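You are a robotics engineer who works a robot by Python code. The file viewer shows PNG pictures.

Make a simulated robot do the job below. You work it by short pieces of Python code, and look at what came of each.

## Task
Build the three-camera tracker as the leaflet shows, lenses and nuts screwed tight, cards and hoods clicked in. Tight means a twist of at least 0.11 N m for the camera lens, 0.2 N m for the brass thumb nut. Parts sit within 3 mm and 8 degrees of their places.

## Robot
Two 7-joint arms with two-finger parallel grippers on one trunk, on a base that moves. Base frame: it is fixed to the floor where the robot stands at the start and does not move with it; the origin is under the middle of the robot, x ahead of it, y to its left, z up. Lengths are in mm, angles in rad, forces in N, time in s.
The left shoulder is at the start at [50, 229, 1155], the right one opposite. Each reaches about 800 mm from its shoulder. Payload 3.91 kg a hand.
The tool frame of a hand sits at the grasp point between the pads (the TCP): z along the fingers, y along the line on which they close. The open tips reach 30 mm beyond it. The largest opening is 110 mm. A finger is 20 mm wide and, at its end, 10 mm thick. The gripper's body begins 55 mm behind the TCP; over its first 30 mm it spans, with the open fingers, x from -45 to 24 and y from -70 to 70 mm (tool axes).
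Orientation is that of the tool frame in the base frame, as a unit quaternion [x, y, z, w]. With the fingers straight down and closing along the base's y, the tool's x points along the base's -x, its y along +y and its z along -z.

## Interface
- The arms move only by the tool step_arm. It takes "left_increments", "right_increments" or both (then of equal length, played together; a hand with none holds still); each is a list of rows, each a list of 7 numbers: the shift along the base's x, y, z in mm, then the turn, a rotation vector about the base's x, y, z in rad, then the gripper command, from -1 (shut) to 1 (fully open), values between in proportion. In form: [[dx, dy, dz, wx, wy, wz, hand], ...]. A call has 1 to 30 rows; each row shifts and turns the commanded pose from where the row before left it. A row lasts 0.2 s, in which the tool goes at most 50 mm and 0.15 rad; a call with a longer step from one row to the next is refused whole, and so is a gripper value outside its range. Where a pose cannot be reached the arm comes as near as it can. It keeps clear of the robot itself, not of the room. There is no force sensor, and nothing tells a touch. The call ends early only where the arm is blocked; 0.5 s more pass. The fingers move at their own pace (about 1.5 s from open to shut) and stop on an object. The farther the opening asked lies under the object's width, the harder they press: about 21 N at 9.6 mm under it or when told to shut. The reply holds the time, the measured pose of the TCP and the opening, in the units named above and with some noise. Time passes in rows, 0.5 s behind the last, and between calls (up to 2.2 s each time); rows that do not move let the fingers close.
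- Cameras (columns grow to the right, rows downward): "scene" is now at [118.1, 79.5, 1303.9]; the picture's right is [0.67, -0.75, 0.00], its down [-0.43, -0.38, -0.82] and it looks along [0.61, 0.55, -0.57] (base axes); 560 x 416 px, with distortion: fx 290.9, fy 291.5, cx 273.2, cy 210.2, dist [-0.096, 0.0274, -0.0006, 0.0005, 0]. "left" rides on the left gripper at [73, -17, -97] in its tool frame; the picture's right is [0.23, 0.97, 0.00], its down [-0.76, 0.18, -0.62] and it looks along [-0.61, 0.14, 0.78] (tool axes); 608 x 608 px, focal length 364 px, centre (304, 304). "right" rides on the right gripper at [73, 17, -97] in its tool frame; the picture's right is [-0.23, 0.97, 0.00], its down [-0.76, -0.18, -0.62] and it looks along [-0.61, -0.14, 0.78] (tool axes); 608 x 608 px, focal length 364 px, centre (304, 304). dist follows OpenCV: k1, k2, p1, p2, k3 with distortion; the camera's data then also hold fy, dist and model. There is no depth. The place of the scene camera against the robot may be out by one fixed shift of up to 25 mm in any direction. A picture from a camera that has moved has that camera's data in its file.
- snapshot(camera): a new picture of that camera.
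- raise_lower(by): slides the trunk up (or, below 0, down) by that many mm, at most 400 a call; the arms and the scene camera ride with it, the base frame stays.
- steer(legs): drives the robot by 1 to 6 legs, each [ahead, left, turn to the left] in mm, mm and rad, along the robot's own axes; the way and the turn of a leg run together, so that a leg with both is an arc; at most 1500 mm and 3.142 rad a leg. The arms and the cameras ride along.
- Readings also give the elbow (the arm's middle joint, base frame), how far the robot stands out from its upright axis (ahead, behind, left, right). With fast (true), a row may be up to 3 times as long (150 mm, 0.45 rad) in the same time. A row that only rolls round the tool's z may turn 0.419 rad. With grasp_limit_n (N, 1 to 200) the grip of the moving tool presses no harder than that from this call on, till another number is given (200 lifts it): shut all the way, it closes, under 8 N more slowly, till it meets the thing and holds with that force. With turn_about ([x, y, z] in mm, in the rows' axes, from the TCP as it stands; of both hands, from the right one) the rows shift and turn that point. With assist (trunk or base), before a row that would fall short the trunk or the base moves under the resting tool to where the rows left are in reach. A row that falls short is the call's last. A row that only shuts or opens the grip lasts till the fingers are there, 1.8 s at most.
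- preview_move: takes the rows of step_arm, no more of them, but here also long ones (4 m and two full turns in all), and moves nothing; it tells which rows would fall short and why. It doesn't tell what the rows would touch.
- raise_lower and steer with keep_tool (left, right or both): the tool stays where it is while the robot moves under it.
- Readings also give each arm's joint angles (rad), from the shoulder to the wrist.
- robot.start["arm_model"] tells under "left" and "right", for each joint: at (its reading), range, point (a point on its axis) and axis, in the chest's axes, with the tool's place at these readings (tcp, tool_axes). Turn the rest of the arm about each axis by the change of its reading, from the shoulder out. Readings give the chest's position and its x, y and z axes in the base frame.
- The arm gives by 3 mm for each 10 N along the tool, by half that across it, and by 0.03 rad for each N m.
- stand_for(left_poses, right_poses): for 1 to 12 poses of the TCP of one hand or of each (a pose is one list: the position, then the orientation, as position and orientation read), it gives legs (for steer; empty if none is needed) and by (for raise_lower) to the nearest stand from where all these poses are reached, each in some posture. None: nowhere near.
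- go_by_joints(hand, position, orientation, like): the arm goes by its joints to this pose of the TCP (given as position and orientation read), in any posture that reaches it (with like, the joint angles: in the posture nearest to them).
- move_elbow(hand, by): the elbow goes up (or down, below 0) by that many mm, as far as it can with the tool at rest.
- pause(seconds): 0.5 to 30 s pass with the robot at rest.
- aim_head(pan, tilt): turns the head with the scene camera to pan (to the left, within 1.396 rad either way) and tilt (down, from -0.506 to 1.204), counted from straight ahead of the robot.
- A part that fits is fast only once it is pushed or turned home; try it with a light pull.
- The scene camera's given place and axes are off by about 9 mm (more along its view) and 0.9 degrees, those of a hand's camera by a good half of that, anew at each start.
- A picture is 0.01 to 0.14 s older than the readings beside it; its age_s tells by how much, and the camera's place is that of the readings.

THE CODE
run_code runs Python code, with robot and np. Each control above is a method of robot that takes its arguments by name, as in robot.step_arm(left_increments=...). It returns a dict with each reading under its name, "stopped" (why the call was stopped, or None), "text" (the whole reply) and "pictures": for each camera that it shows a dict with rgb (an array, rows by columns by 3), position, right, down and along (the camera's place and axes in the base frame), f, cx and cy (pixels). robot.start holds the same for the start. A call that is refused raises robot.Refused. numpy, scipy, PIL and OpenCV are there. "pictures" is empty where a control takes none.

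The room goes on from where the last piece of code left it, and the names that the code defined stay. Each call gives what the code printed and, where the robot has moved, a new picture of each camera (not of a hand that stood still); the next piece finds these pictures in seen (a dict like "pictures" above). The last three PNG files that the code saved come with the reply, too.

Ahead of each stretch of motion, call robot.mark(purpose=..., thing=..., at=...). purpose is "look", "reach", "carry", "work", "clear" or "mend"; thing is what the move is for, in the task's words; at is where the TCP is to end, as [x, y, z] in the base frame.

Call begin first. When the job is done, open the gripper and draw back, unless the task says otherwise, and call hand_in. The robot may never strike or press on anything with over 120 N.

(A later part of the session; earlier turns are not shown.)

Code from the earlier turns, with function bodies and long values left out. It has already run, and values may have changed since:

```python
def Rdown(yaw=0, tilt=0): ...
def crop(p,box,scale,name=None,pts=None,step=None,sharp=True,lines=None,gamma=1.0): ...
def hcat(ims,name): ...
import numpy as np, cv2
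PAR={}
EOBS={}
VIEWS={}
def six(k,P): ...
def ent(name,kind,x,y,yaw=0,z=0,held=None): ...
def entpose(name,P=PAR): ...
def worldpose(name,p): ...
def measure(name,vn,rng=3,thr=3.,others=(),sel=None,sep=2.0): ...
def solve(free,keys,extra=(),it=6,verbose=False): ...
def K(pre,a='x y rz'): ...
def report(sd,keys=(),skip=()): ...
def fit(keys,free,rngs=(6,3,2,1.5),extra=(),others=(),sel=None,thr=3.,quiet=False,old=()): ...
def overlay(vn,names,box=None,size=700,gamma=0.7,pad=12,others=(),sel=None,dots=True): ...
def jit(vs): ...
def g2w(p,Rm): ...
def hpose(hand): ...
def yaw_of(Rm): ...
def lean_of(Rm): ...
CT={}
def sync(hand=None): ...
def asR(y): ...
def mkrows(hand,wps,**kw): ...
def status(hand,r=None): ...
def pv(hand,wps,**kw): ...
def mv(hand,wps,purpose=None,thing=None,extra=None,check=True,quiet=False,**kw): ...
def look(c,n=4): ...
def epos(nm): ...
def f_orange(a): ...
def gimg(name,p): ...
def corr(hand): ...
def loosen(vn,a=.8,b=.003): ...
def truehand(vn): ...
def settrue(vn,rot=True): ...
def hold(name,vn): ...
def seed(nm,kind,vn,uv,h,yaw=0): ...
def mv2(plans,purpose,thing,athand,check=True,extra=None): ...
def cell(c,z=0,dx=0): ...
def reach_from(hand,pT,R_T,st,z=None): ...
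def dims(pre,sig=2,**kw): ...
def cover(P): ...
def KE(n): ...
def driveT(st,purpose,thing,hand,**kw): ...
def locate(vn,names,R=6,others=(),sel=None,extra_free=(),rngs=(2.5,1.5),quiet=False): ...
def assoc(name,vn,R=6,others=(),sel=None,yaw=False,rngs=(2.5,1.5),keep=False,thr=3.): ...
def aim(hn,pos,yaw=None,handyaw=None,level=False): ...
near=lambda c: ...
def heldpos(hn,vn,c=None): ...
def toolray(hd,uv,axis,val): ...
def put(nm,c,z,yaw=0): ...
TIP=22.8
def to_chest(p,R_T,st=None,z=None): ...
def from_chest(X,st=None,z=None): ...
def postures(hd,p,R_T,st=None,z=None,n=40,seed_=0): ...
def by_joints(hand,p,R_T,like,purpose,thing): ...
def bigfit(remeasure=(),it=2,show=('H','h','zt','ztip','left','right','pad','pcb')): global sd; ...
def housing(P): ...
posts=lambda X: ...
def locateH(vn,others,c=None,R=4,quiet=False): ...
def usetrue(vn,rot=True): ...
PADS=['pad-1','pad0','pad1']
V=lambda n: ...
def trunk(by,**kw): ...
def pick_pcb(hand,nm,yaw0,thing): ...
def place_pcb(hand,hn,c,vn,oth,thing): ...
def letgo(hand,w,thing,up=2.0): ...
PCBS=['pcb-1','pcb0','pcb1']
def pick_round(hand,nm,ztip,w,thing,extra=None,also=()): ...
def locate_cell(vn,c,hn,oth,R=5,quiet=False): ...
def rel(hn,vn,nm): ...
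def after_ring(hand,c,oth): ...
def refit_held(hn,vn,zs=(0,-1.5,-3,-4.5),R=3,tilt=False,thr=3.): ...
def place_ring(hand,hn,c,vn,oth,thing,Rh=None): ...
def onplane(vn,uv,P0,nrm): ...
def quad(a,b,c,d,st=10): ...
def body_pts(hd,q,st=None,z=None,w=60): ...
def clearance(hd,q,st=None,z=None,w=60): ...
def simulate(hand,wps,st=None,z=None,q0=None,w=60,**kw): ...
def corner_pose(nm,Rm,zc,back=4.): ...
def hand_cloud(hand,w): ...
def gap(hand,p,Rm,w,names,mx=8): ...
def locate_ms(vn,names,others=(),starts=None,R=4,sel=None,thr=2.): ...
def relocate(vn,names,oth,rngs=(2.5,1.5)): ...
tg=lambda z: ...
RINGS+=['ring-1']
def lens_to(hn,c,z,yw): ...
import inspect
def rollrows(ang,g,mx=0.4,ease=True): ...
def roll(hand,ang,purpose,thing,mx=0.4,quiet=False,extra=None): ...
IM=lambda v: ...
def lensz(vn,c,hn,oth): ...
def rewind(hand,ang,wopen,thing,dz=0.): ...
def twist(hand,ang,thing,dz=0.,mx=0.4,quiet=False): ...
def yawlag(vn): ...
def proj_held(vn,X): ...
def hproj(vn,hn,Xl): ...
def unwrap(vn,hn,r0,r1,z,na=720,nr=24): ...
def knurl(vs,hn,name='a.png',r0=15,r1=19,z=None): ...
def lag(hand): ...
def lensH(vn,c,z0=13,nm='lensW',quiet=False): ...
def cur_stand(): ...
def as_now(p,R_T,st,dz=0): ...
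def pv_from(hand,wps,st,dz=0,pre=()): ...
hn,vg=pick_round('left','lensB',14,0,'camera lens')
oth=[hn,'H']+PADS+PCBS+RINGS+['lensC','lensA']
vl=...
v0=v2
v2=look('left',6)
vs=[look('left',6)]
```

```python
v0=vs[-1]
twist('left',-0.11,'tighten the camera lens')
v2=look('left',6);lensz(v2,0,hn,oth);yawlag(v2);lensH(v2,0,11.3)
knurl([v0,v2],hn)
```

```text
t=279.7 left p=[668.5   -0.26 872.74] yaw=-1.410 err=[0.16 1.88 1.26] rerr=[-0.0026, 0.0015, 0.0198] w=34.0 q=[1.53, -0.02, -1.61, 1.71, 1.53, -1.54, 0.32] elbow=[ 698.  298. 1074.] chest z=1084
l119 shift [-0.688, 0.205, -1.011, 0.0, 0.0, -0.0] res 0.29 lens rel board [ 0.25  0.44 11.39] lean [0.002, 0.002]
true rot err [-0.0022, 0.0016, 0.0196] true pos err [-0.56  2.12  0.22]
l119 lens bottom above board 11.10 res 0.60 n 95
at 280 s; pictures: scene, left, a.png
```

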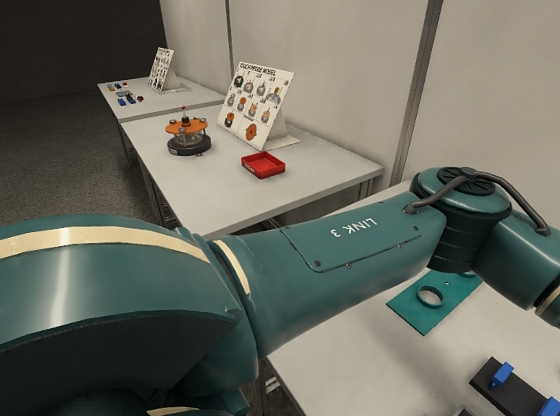

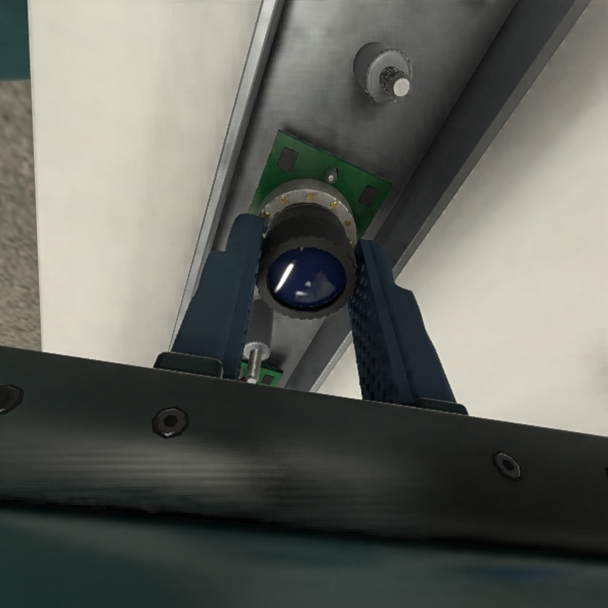

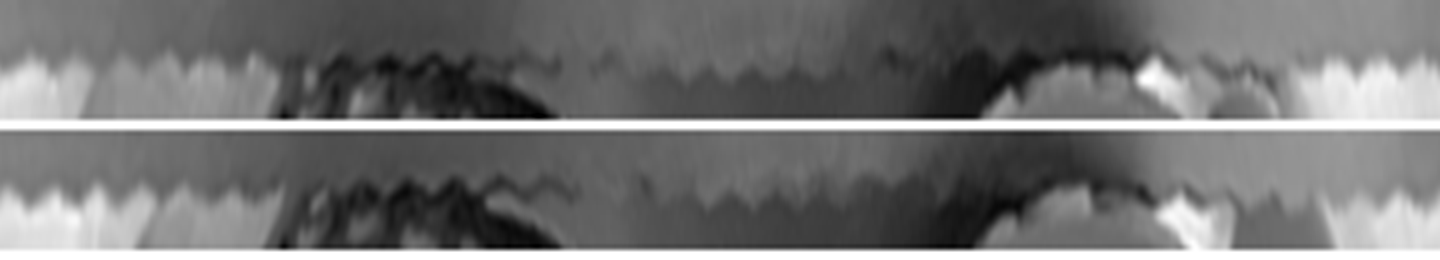

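```python
q=cell(0,17.);ent('lensB','lens',q[0],q[1],0,17+11.2);LENSES=['lensA','lensB','lensC']
print({k:round(float(PAR[k]),2) for k in PAR if k.startswith(('h.','card.','cst.','stand.','cs.','st.','cardA.','cardB.'))})
hcat([crop(IM('l94'),(0,190,200,380),3.5),crop(IM('l104'),(440,180,608,340),4.15)],'a.png')
hcat([crop(IM('l104'),(240,20,520,160),5)],'b.png')
hcat([crop(IM('l105'),(110,0,450,120),4)],'c.png')
```

```text
{'h.L': 399.13, 'h.W': 79.78, 'h.H': 38.93, 'h.w': 3.75, 'h.f': 3.96, 'h.pit': 124.84, 'h.pi': 31.06, 'h.pw': 2.7, 'h.ph': 6.63, 'h.pr': 2.43, 'h.pH': 24.76, 'h.sr': 6.8, 'h.sH': 38.23, 'h.tr': 2.88, 'h.tH': 56.71, 'h.ky': 177.67, 'h.ka': 53.71, 'h.kb': 10.98, 'h.kH': 12.14, 'h.kc': 46.6, 'h.kd': 3.56, 'card.a': 35.32, 'card.b': 11.51, 'card.z0': 20.21, 'card.h': 33.01, 'card.ba': 49.64, 'card.bb': 3.0, 'card.bh': 23.2, 'stand.a': 59.87, 'stand.b': 99.82, 'stand.h': 10.95, 'cardA.x': 798.88, 'cardA.y': 185.12, 'cardA.z': 0.0, 'cardA.rx': 0.0, 'cardA.ry': 0.0, 'cardA.rz': 0.0, 'cardB.x': 798.37, 'cardB.y': 129.1, 'cardB.z': 0.0, 'cardB.rx': 0.0, 'cardB.ry': 0.0, 'cardB.rz': -0.0, 'cst.x': 798.62, 'cst.y': 157.31, 'cst.z': 0.0, 'cst.rx': 0.0, 'cst.ry': 0.0, 'cst.rz': -0.0, 'h.pc': 1.07, 'h.tc': 1.98}
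at 280 s; pictures: a.png, b.png, c.png
```

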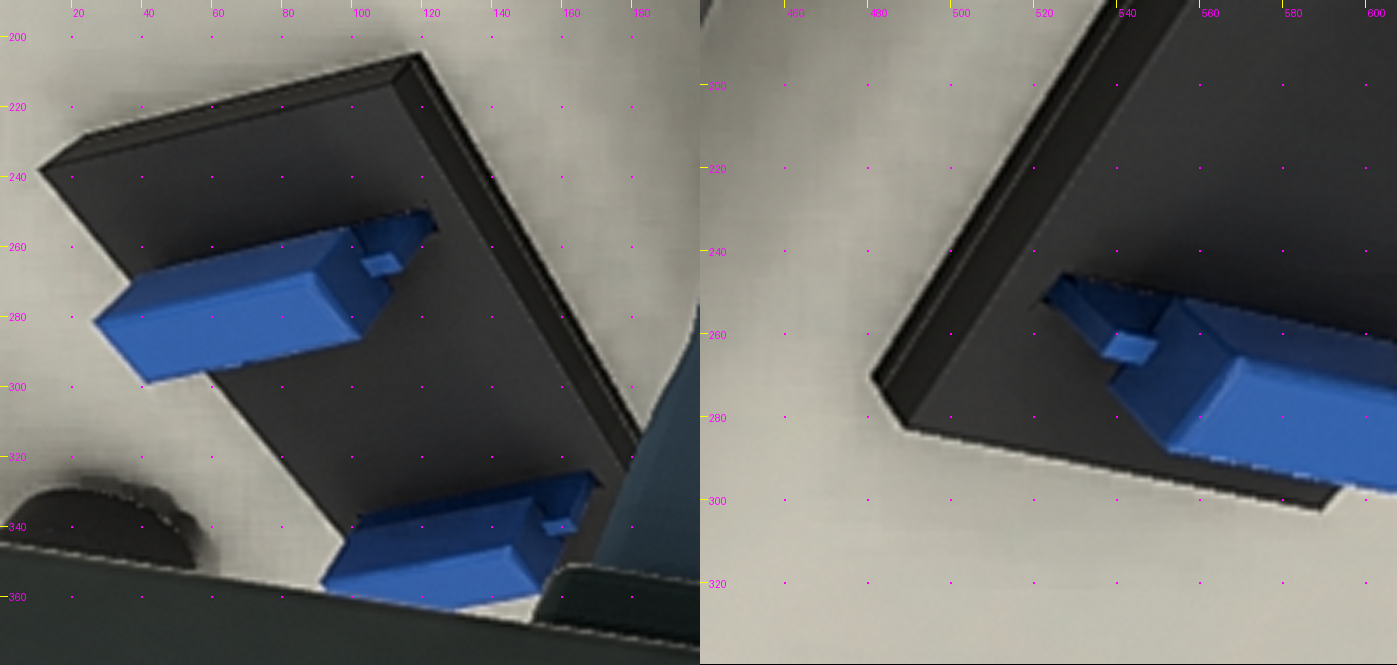

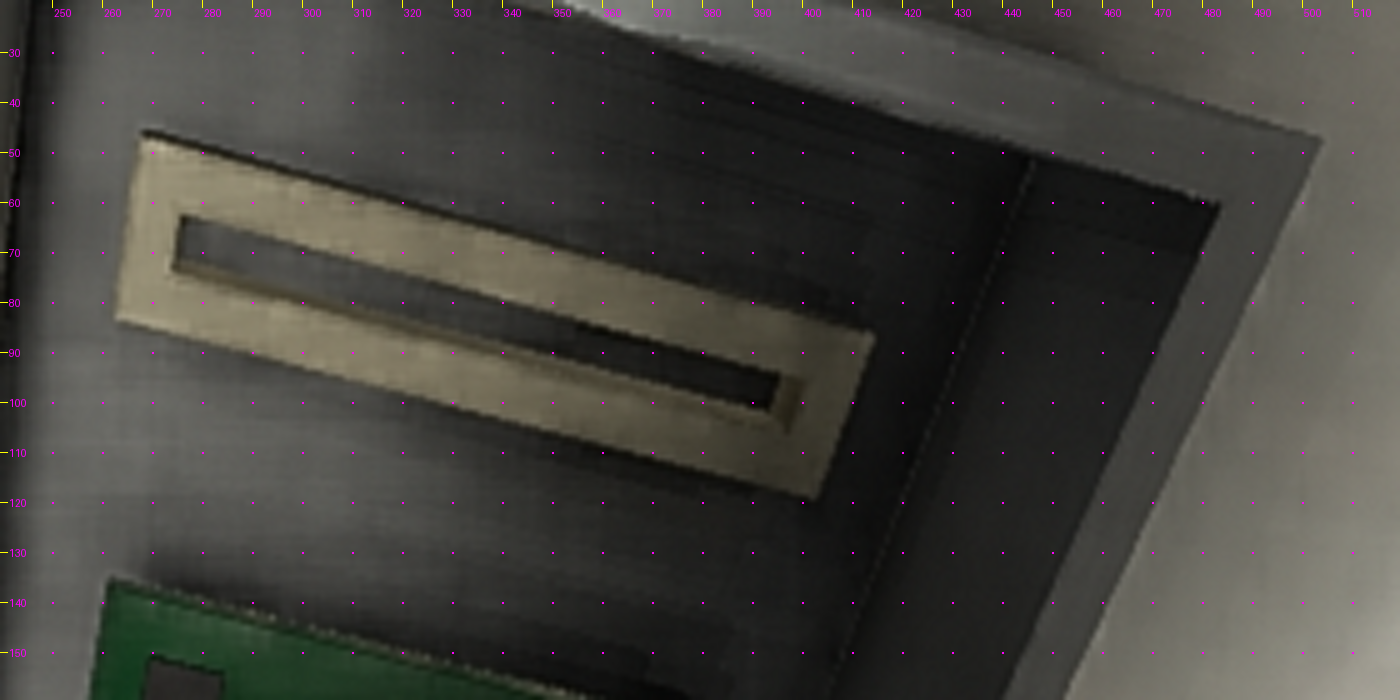

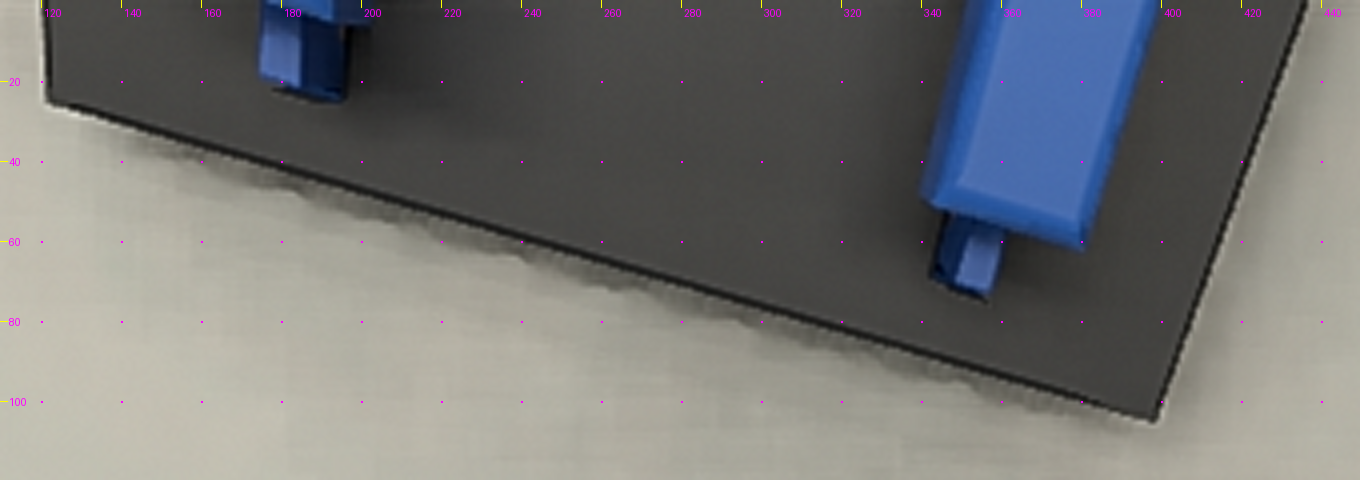

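```python
letgo('left',50,'camera lens',up=0)
p0=CT['left'][0];y0=yaw_of(CT['left'][1]);pA=epos('cardA')
mv('left',[(p0+[0,0,22],Rdown(y0+0.14),None,22),(p0+[18,22,44],Rdown(y0+0.4),None,25),((pA[0]-25,pA[1]-35,900),Rdown(-0.28),30,36),((pA[0],pA[1],PAR['zt']+TIP+46),Rdown(0.0),None,25)],'reach','blue card (left)')
vl=look('left',6);locate(vl,['cst'],R=5,others=['cardA','cardB']);
overlay(vl,['cardA','cardB','cst'],size=1100).save('a.png')
```

```text
t=283.5 left p=[799.07 188.03 876.15] yaw=0.008 err=[ 0.19  2.91 -0.17] rerr=[0.0003, -0.0007, 0.0081] w=30.1 q=[1.54, 0.51, -1.59, 1.7, 1.54, -1.55, 1.2] elbow=[ 668.  460. 1073.] chest z=1082
l120 shift [-1.12 -0.84 -0.16] [-0.0013, -0.0018, -0.0009] sd [0.36 0.42 0.21]

cst/l120:244,0.20
at 284 s; pictures: scene, left, a.png
```

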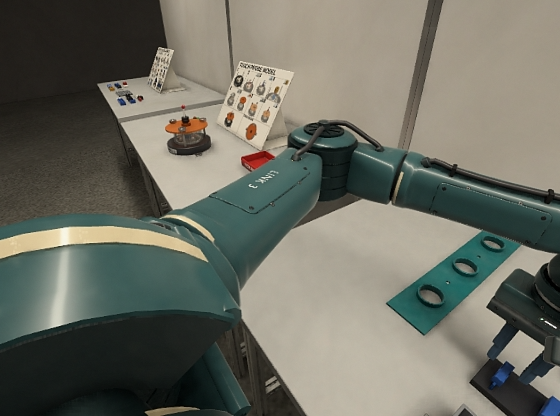

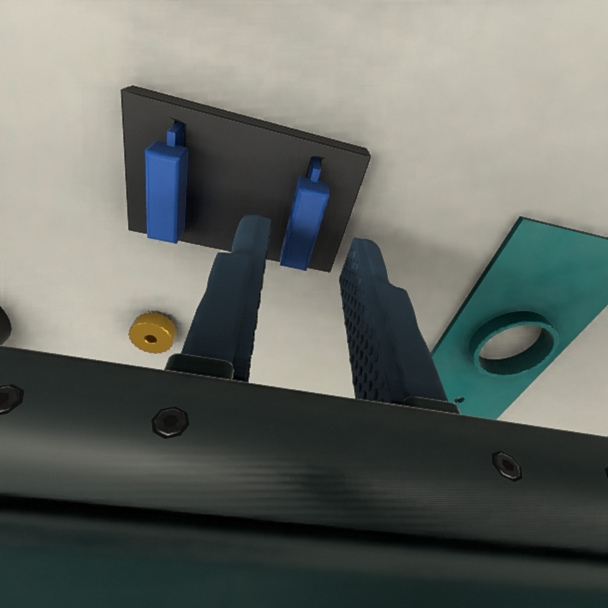

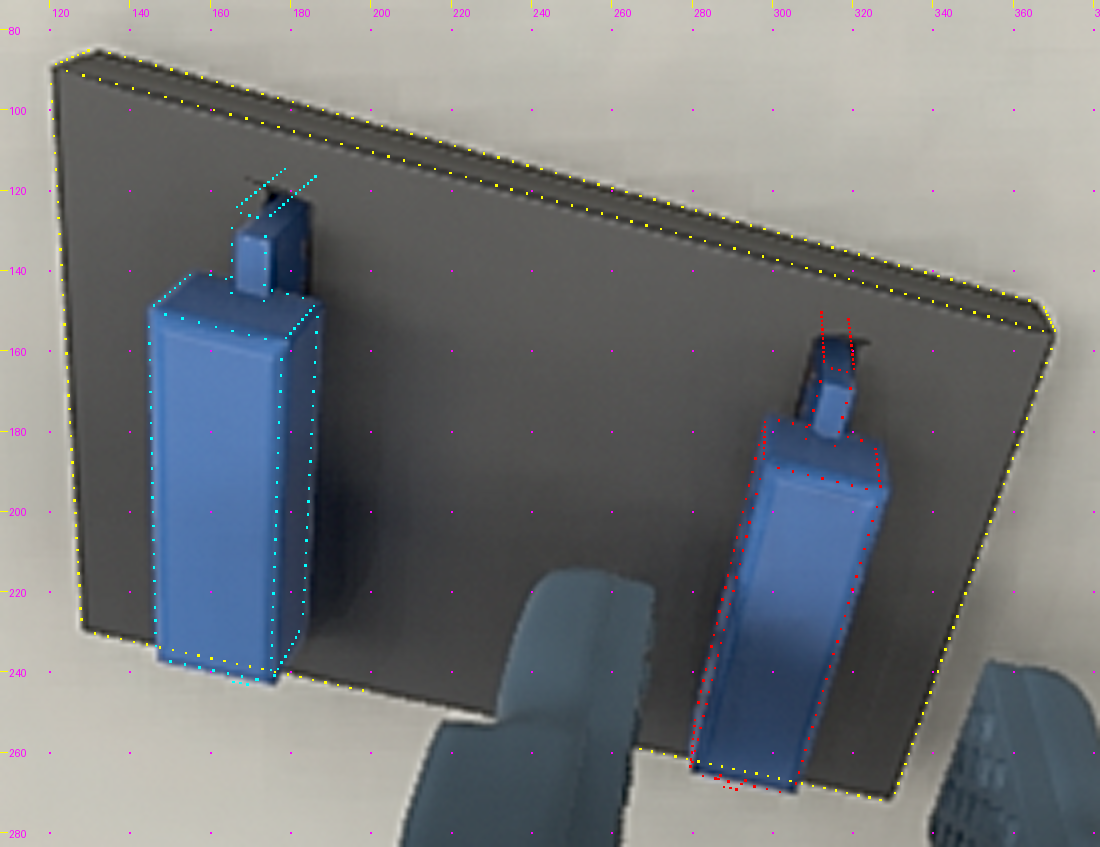

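```python
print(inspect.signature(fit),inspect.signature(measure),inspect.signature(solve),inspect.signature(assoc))
PAR['card.ba']=46;PAR['card.bh']=23.2
vs=['l120','l94','l95','l104','l103','l105','l97']
ks=[]
for v in vs:
    for n in('cardA','cardB','cst'):
        try:
            measure(n,v,3,3,[x for x in('cardA','cardB','cst') if x!=n])
            if (n,v) in EOBS and len(EOBS[(n,v)]['i'])>8: ks.append((n,v))
        except Exception as e: print(n,v,e)
fr=K('cardA','x y rz')+K('cardB','x y rz')+K('card','a b z0 h ba bb bh')+sum([K(v,'x y z') for v in vs[1:]],[])
sv_={k:PAR[k] for k in fr}
for rg in(3,2,1.5,1.5):
    sd=solve(fr,ks,it=3)
    for n,v in ks: measure(n,v,rg,3,[x for x in('cardA','cardB','cst') if x!=n])
sd=solve(fr,ks,it=3);report({k:sd[k] for k in fr[:13]},ks)
overlay('l120',['cardA','cardB'],size=1000,others=['cst']).save('a.png');overlay('l94',['cardA','cardB'],size=900,others=['cst']).save('b.png')
```

```text
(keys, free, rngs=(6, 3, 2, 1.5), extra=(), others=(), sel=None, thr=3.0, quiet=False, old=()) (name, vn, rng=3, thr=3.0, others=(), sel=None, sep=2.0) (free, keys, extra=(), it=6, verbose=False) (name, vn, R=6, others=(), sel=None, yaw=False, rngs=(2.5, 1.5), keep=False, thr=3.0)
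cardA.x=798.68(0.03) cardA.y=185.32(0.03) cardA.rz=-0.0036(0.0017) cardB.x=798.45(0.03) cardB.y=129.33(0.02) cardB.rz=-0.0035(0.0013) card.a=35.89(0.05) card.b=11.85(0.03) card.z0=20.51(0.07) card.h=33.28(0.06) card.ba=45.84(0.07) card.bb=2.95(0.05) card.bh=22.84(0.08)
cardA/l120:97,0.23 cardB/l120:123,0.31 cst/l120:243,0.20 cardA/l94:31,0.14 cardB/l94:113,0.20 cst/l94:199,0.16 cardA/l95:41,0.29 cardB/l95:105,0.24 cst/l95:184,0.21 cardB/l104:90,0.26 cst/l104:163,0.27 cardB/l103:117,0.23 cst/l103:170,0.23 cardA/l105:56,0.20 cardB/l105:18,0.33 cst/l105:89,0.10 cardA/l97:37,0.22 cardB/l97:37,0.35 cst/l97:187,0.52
at 284 s; pictures: a.png, b.png
```

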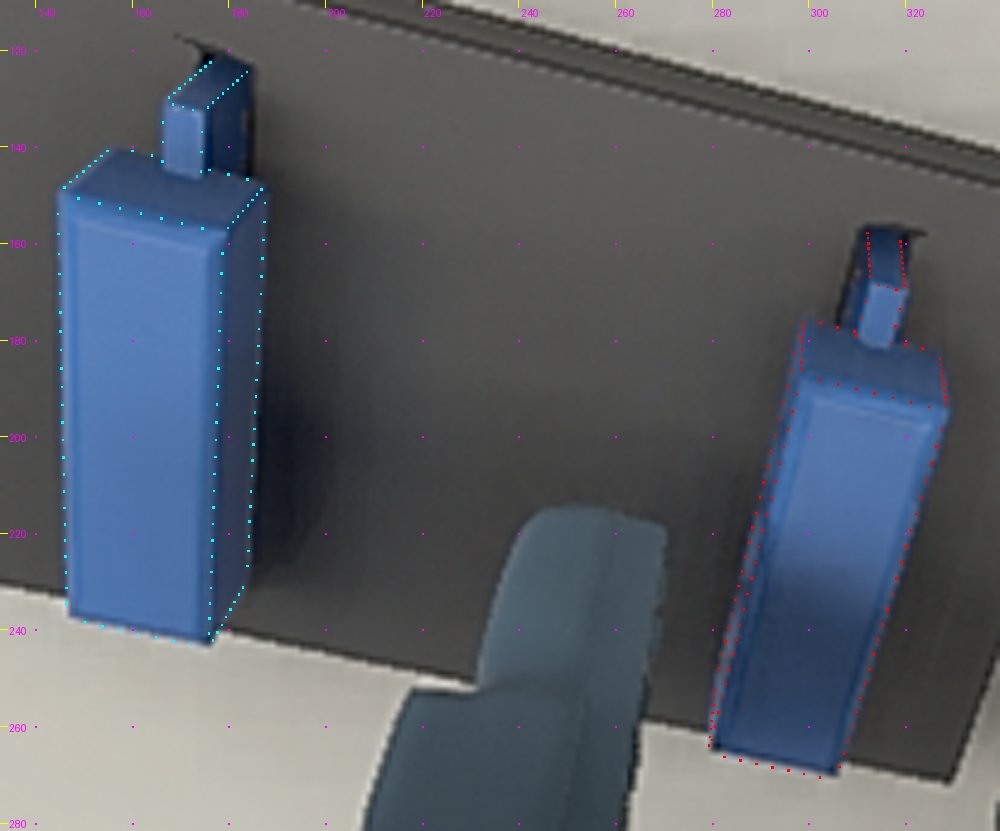

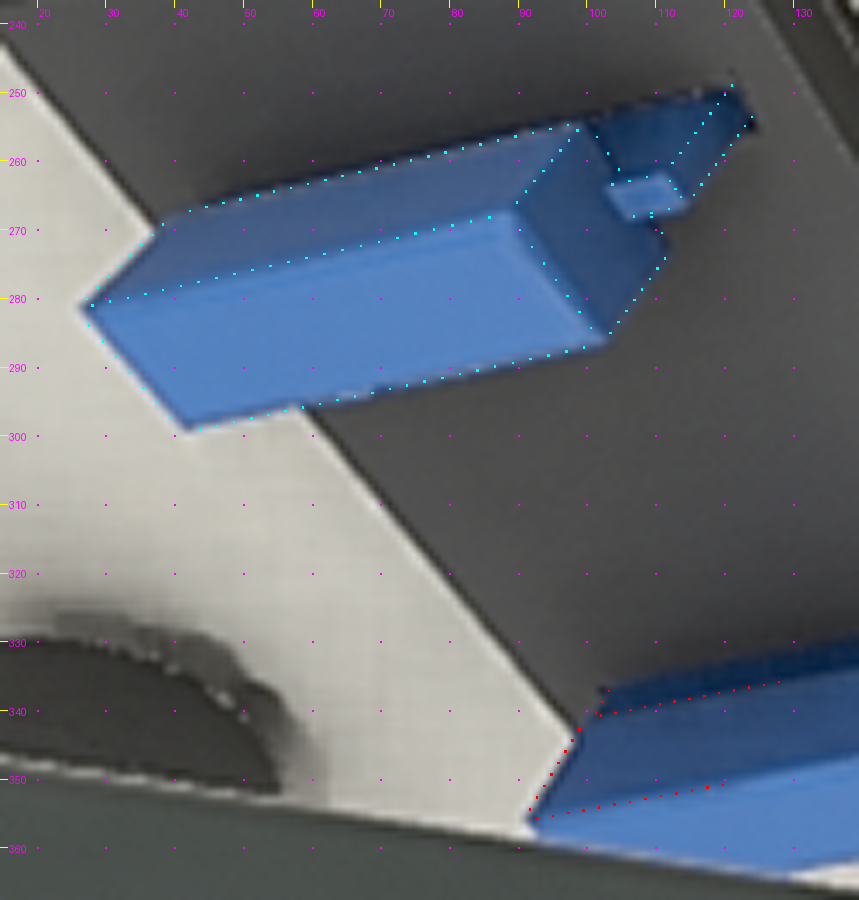

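```python
locate(vl,['cst','cardA','cardB'],R=2,others=['cardA','cardB','cst']);usetrue(vl,False)
pA=epos('cardA');print(CT['left'][0]-pA)
mv('left',[((pA[0],pA[1],PAR['zt']+TIP+21.3),Rdown(-0.004),None,10)],'reach','blue card (left)')
vh=look('left',6);locate(vh,['cst','cardA','cardB'],R=2,others=['cardA','cardB','cst']);p,Rm=truehand(vh);print('true hand from card',p-pA,np.round((Rm*Rdown(PAR['cardA.rz']).inv()).as_rotvec(),4).tolist())
overlay(vh,['cardA','cardB','cst'],size=900).save('a.png')
```

```text
l120 shift [-0.95 -0.91 -0.06] [-0.001, -0.0009, -0.0008] sd [0.25 0.21 0.13]

cst/l120:243,0.14 cardA/l120:96,0.24 cardB/l120:123,0.27
[-0.46  1.64 68.61]
t=284.9 left p=[799.1  184.72 851.87] yaw=-0.004 err=[ 0.42 -0.6   0.25] rerr=[0.0008, 0.0006, 0.0005] w=30.1 q=[1.5, 0.49, -1.61, 1.68, 1.5, -1.51, 1.19] elbow=[ 669.  457. 1063.] chest z=1082
l121 shift [-0.76 -0.62 -0.18] [-0.0001, -0.0006, -0.0002] sd [0.21 0.18 0.12]

cst/l121:221,0.18 cardA/l121:111,0.26 cardB/l121:132,0.27
true hand from card [-0.28 -1.25 44.21] [0.0008, -0.0001, -0.0002]
at 285 s; pictures: scene, left, a.png
```

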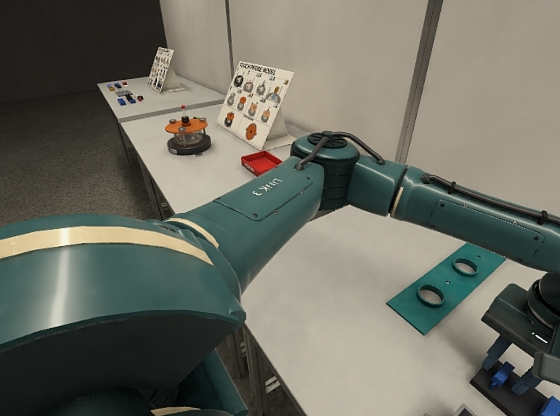

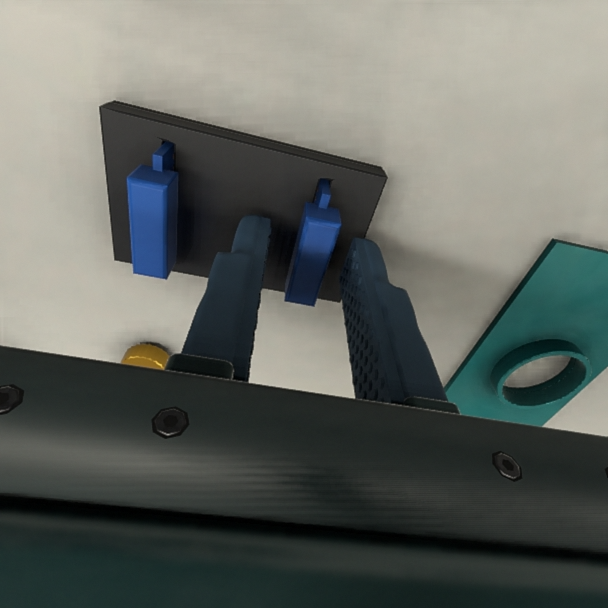

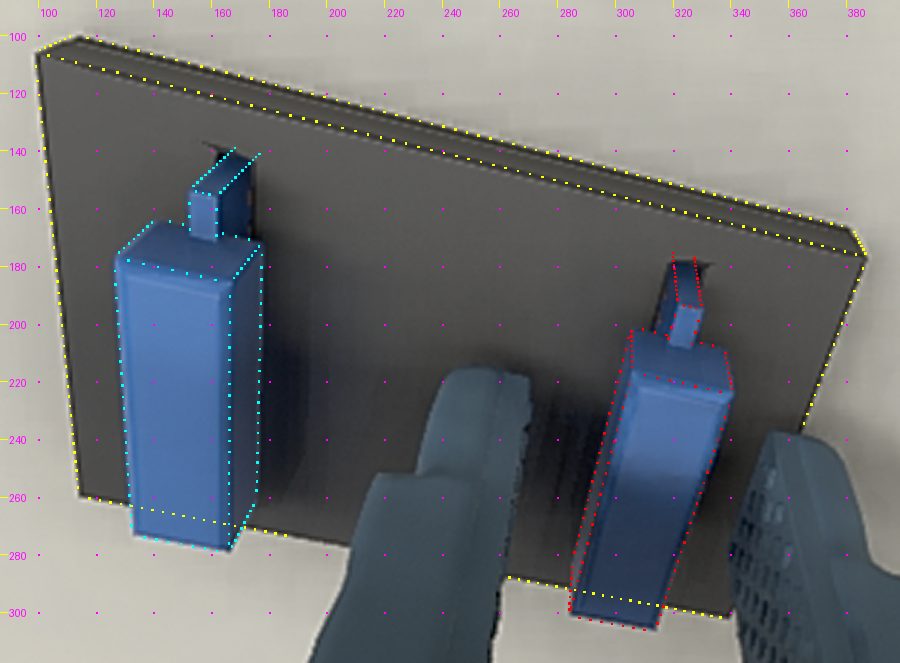

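```python
usetrue(vh,False)
mv('left',[((pA[0],pA[1],CT['left'][0][2]),None,22,3),(None,None,0)],'work','grip the blue card',ease=False)
vg=look('left',6);locate(vg,['cst','cardB'],R=2,others=['cardA','cardB','cst']);fit([('cardA',vg)],K('cardA','x y rz'),rngs=(2,1.5),others=['cst'],quiet=True);print(epos('cardA')-pA)
hn=hold('cardA',vg);usetrue(vg,False)
p0=CT['left'][0]
mv('left',[(p0+[0,0,4],None,None,3),(p0+[0,0,18],None,None,7)],'carry','blue card out of its stand',ease=False)
vl=look('left',6);locate(vl,['cst','cardB'],R=2,others=[hn,'cardB','cst'])
overlay(vl,[hn,'cardB','cst'],size=1000).save('a.png');crop(IM(vl),(260,140,370,320),6,'b.png')
```

```text
t=285.6 left p=[800.89 184.99 851.49] yaw=-0.004 err=[ 2.21 -0.33 -0.24] rerr=[-0.0004, 0.0, 0.0] w=11.1 q=[1.5, 0.5, -1.61, 1.68, 1.5, -1.51, 1.19] elbow=[ 668.  456. 1062.] chest z=1082
l122 shift [-1.69 -0.12  0.4 ] [0.0, 0.0005, 0.0004] sd [0.24 0.2  0.14]

cst/l122:221,0.17 cardB/l122:129,0.31
[-0.15 -0.33  0.  ]
cardAh [-0.599, 0.107, -44.333, 0.0, -0.001, -0.004]
t=286.8 left p=[800.95 186.37 868.52] yaw=-0.004 err=[ 1.8   1.47 -1.34] rerr=[0.0007, -0.0001, -0.0004] w=11.0 q=[1.52, 0.5, -1.58, 1.69, 1.53, -1.54, 1.19] elbow=[ 669.  458. 1070.] chest z=1082
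l123 shift [-1.9  -1.08  0.61] [-0.0021, 0.0007, 0.0005] sd [0.27 0.24 0.15]

cst/l123:225,0.18 cardB/l123:127,0.25
at 287 s; pictures: scene, left, a.png, b.png
```

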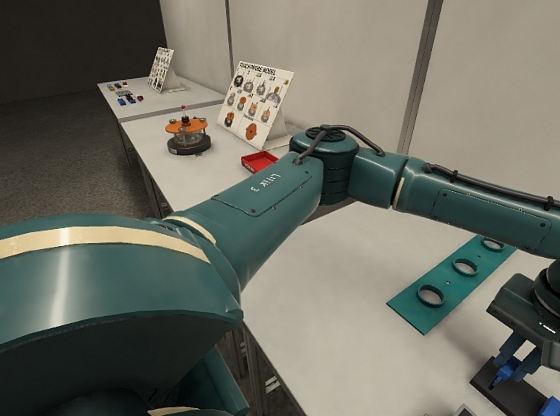

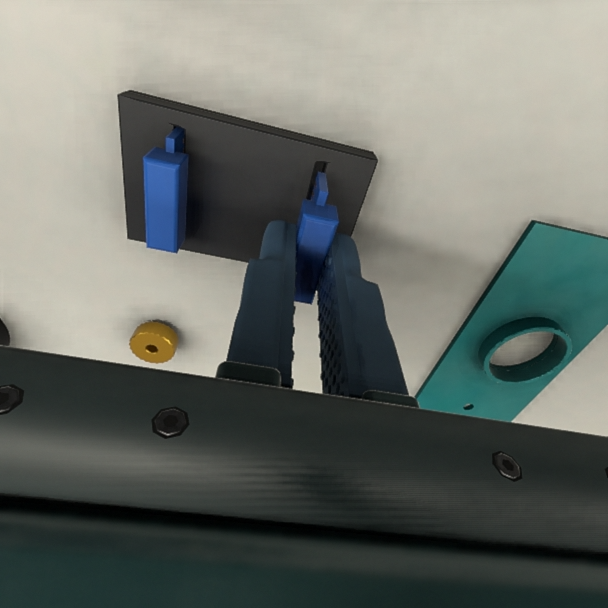

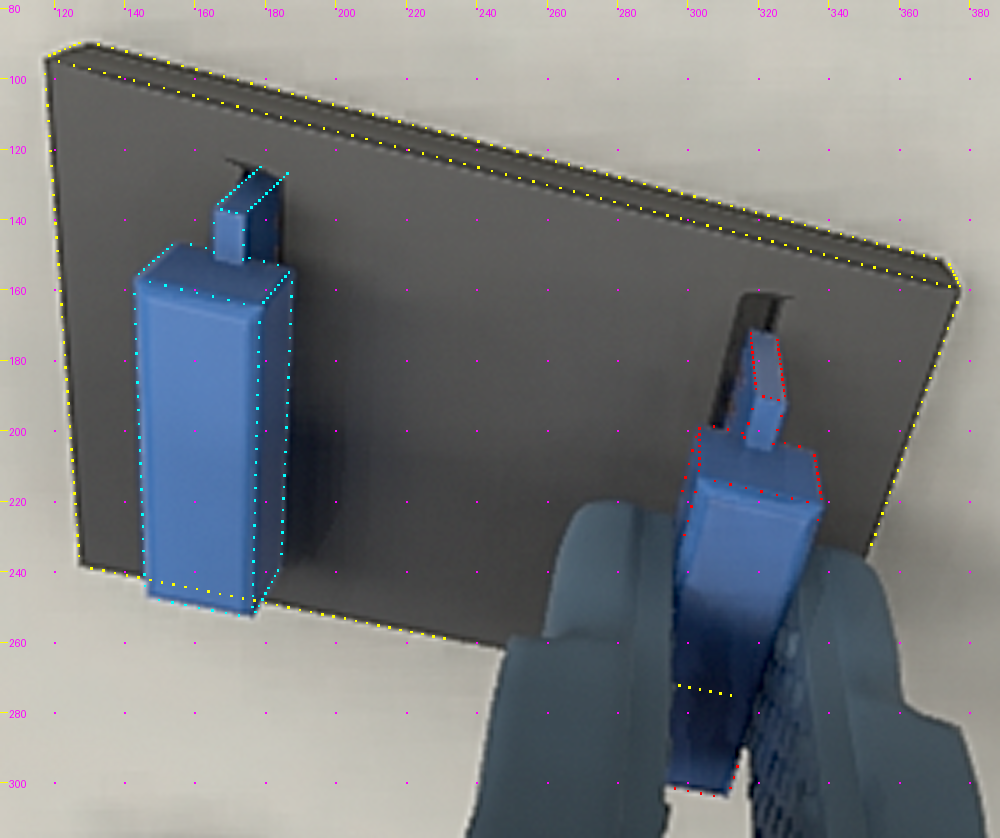

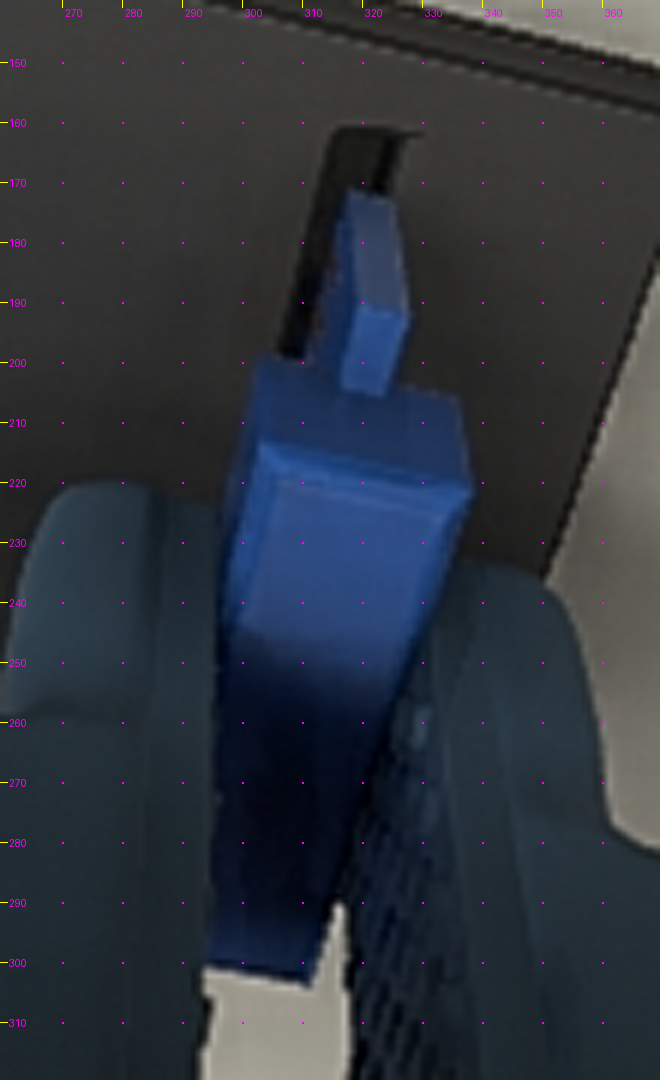

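```python
def slotpos(s,z):
    o,Rh=entpose('H');return o+Rh@np.array([0,s*PAR['h.ky'],z])
oth=[hn,'H']+PADS+PCBS+RINGS+LENSES
usetrue(vl,False)
pt,Rt=aim(hn,slotpos(1,24)+[0,-0.8,0],yaw=PAR['H.rz']);p0=CT['left'][0]
mv('left',[(p0+[-18,-1,30],None,None,25),(pt+[25,2,26],Rt,None,40),(pt+[2,0,14],Rt,None,25),(pt,Rt,None,12)],'carry','blue card to the left slot')
vl=look('left',6);locateH(vl,oth,None,R=5)
def cardpos(hn,vn,s):
    o,Rm=worldpose(hn,VIEWS[vn]);oh,Rh=entpose('H');b=o+Rm@[0,0,4.];q=(b-oh)@Rh;q[1]-=s*PAR['h.ky'];Rl=Rh.T@Rm
    print('blade bottom from slot axis',q,'yaw %.4f'%np.arctan2(Rl[1,0],Rl[0,0]),'lean',np.round(Rl[:2,2],4).tolist());return q
cardpos(hn,vl,1)
overlay(vl,['H',hn],box=(150,60,480,360),size=1100,others=oth).save('a.png')
```

```text
t=289.0 left p=[670.35 175.2  875.97] yaw=0.004 err=[1.04 0.72 0.11] rerr=[0.0002, -0.0037, 0.0042] w=11.0 q=[1.54, 0.57, -1.6, 2.17, 1.52, -1.55, 1.61] elbow=[ 663.  476. 1075.] chest z=1084
l124 shift [ 0.18 -0.25  0.61] [0.0016, 0.0037, 0.0002] sd [0.2  0.34 0.23] res 0.21
blade bottom from slot axis [ 0.85 -0.1  28.5 ] yaw 0.0043 lean [-0.0005, -0.0021]
at 289 s; pictures: scene, left, a.png
```

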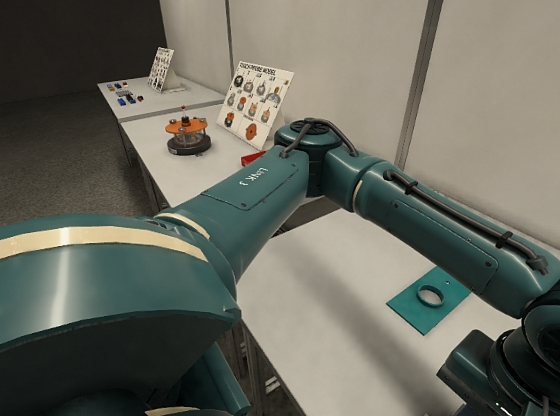

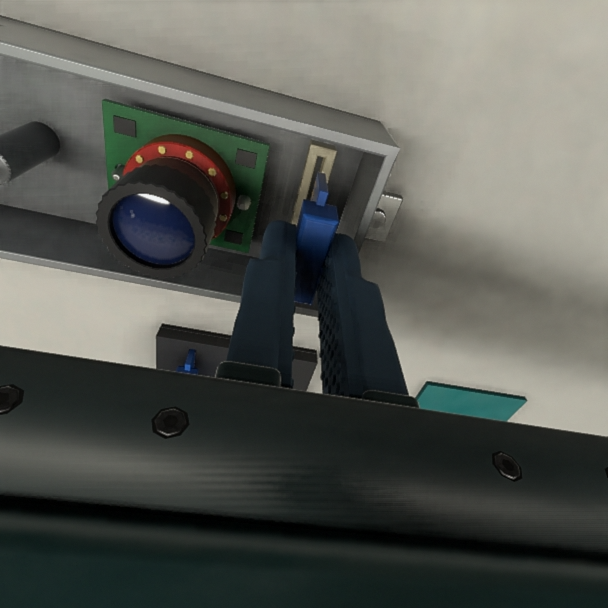

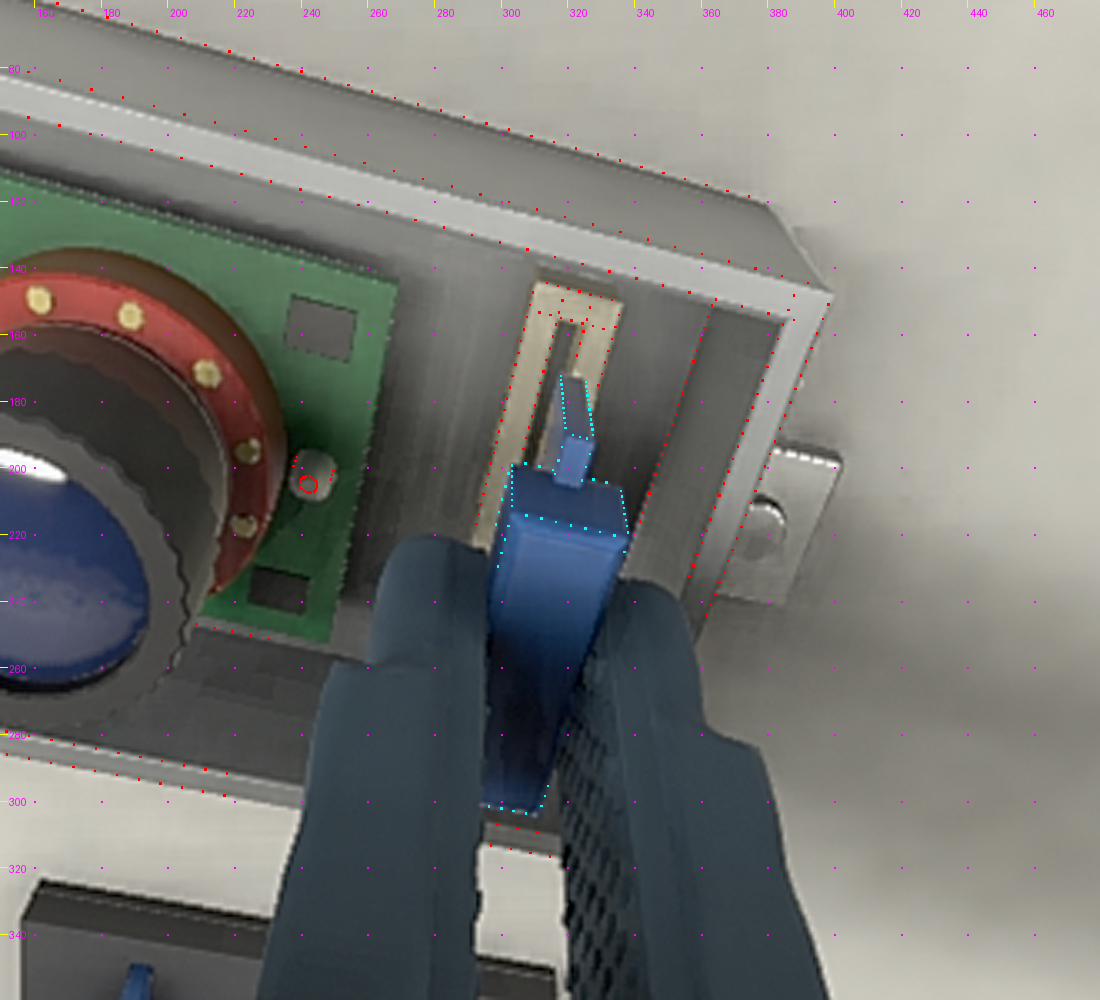

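```python
usetrue(vl,False)
pt,Rt=aim(hn,slotpos(1,10.3),yaw=PAR['H.rz']-0.002)
mv('left',[(pt,Rt,None,6)],'carry','blue card to the left slot')
vl=look('left',8);locateH(vl,oth,None,R=3);cardpos(hn,vl,1)
def nearslot(s): return lambda X:(s*X[:,1]>165)
relocate(vl,['H'],oth);cardpos(hn,vl,1)
overlay(vl,['H',hn],box=(285,140,355,230),size=900,others=oth).save('a.png');crop(IM(vl),(285,140,355,230),10,'b.png')
```

```text
t=290.3 left p=[670.31 176.22 861.11] yaw=0.004 err=[ 0.99  0.95 -1.05] rerr=[0.0007, -0.0054, 0.0063] w=11.0 q=[1.52, 0.56, -1.63, 2.17, 1.48, -1.53, 1.62] elbow=[ 660.  475. 1068.] chest z=1084
l125 shift [-1.1  -1.35  0.42] [0.001, 0.0038, 0.0001] sd [0.16 0.3  0.24] res 0.21
blade bottom from slot axis [-0.41 -0.25 13.44] yaw 0.0043 lean [-0.0022, -0.002]
l125 [-0.881, -1.339, 1.007, 0.0, 0.007, -0.0] ['0.24']
blade bottom from slot axis [-0.64 -0.38 13.79] yaw 0.0038 lean [0.0011, -0.0012]
at 290 s; pictures: scene, left, a.png, b.png
```

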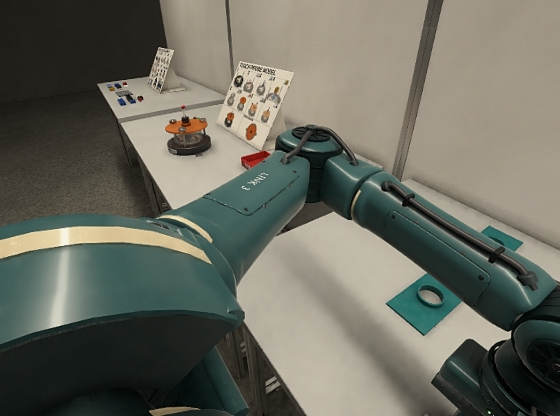

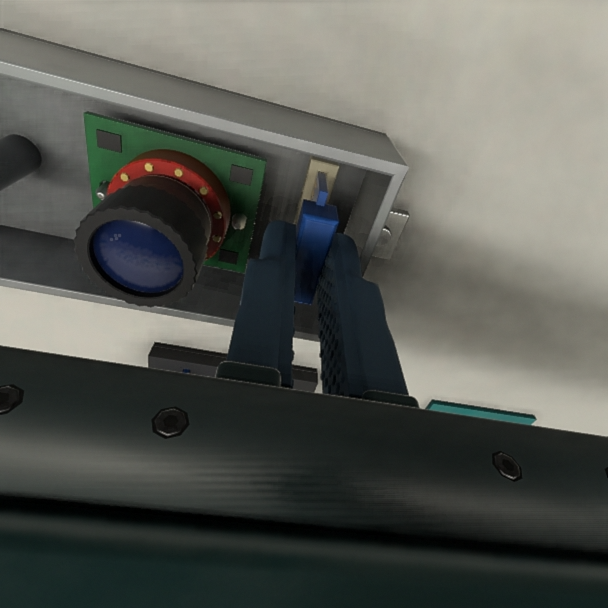

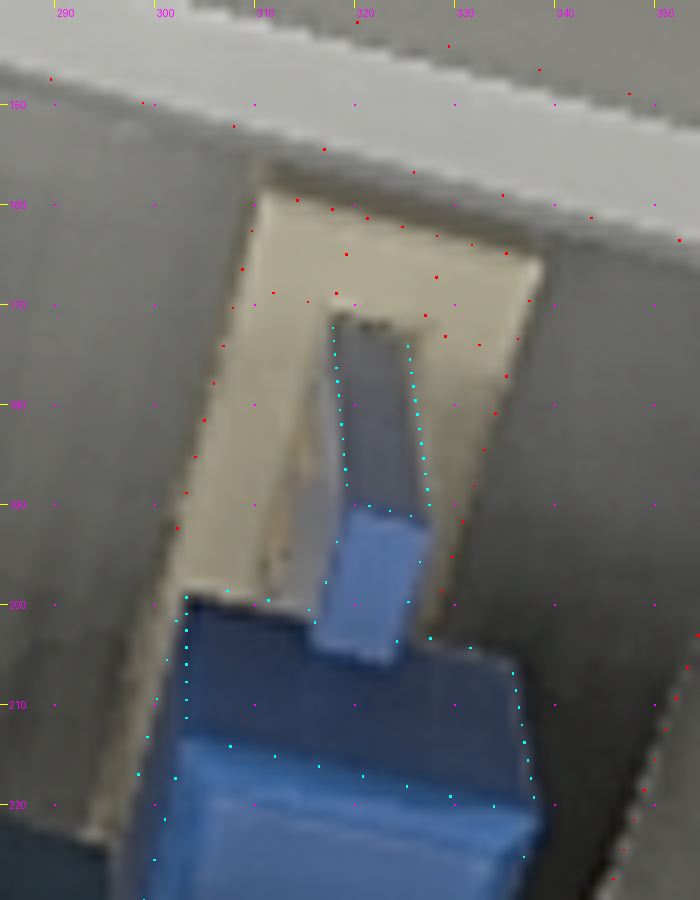

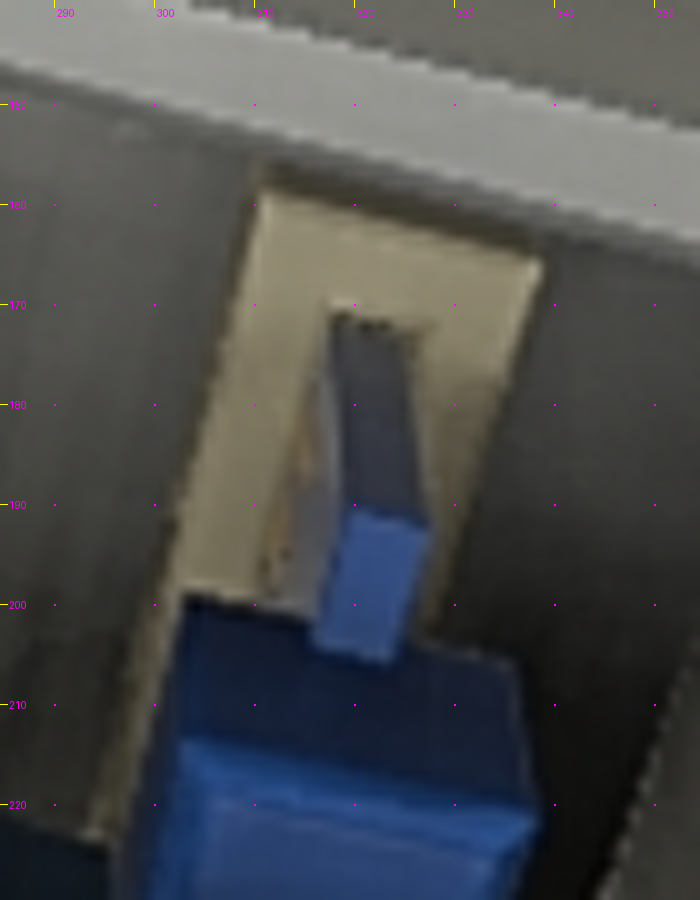

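```python
locateH(vl,oth,None,R=3,quiet=True);usetrue(vl,False)
p0=CT['left'][0]
mv('left',[(p0+[0.45,0.3,-0.2],None,None,1.2),(p0+[0.45,0.3,-4.8],None,None,1.2)],'carry','blue card into the left slot',ease=False)
vl=look('left',8);locateH(vl,oth,None,R=3);cardpos(hn,vl,1);yawlag(vl)
crop(IM(vl),(285,140,355,230),10,'b.png')
```

```text
t=291.6 left p=[669.19 176.33 858.39] yaw=0.005 err=[-0.1   1.05  1.89] rerr=[0.0007, -0.0051, 0.0069] w=11.0 q=[1.51, 0.57, -1.63, 2.17, 1.47, -1.52, 1.61] elbow=[ 659.  477. 1066.] chest z=1084
l126 shift [ 0.58 -1.18  0.12] [0.0018, 0.0031, -0.0003] sd [0.16 0.29 0.24] res 0.22
blade bottom from slot axis [ 0.24  0.12 10.47] yaw 0.0046 lean [-0.0025, -0.0029]
true rot err [0.0025, -0.0021, 0.0066] true pos err [0.19 0.03 1.83]
at 292 s; pictures: scene, b.png
```

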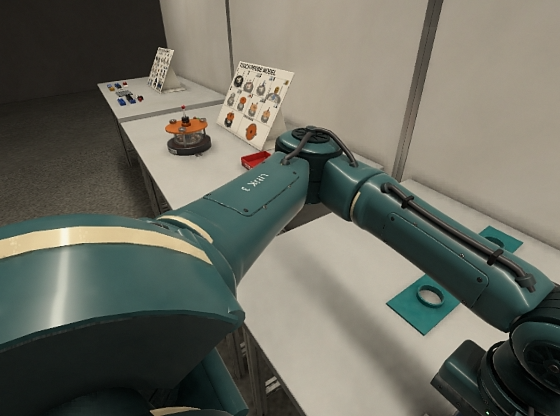

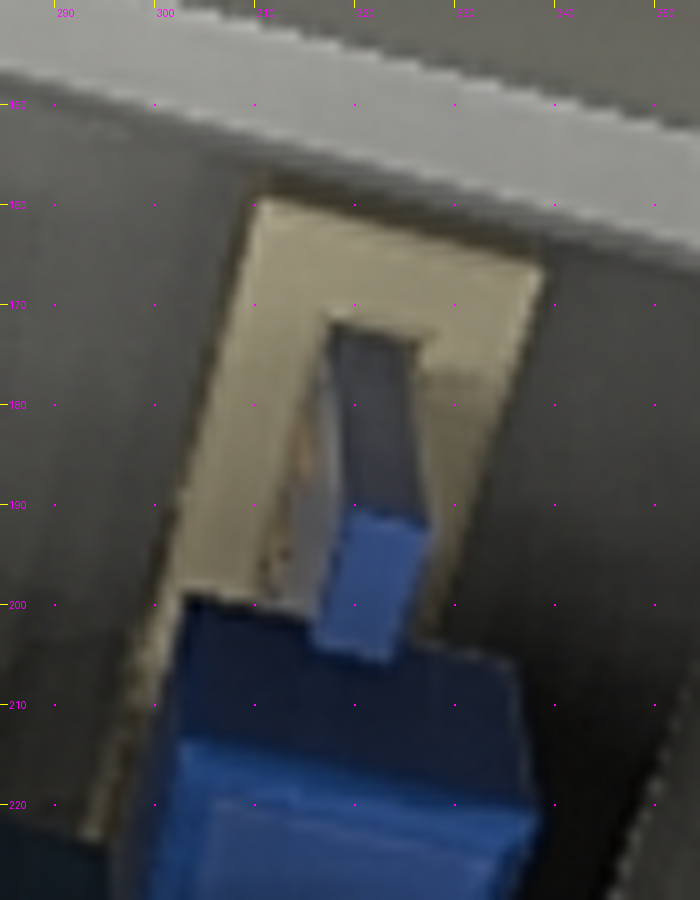

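```python
p0=CT['left'][0]
mv('left',[(p0+[0,0,-3.5],None,None,1.2)],'work','press the blue card home',ease=False)
vl=look('left',8);locateH(vl,oth,None,R=3);cardpos(hn,vl,1);yawlag(vl)
sv=six(hn,PAR).copy();refit_held(hn,vl,zs=(0,1.5,3));cardpos(hn,vl,1)
hcat([crop(IM('l126'),(285,140,355,240),8),crop(IM(vl),(285,140,355,240),8)],'b.png')
```

```text
t=292.5 left p=[669.65 176.75 855.55] yaw=0.004 err=[0.36 1.48 2.55] rerr=[0.0021, -0.0056, 0.0057] w=11.0 q=[1.5, 0.57, -1.63, 2.17, 1.46, -1.52, 1.61] elbow=[ 658.  479. 1063.] chest z=1084
l127 shift [ 0.1  -1.52  0.87] [0.0003, 0.0028, 0.0004] sd [0.15 0.28 0.23] res 0.20
blade bottom from slot axis [0.25 0.11 8.37] yaw 0.0042 lean [-0.0032, -0.0028]
true rot err [0.0024, -0.0028, 0.0062] true pos err [0.17 0.02 3.24]
cardAh [-0.248, 0.152, -44.653, 0.0, -0.001, -0.004] res 0.29 n 63
blade bottom from slot axis [0.61 0.16 8.05] yaw 0.0042 lean [-0.0032, -0.0028]
at 292 s; pictures: scene, b.png
```

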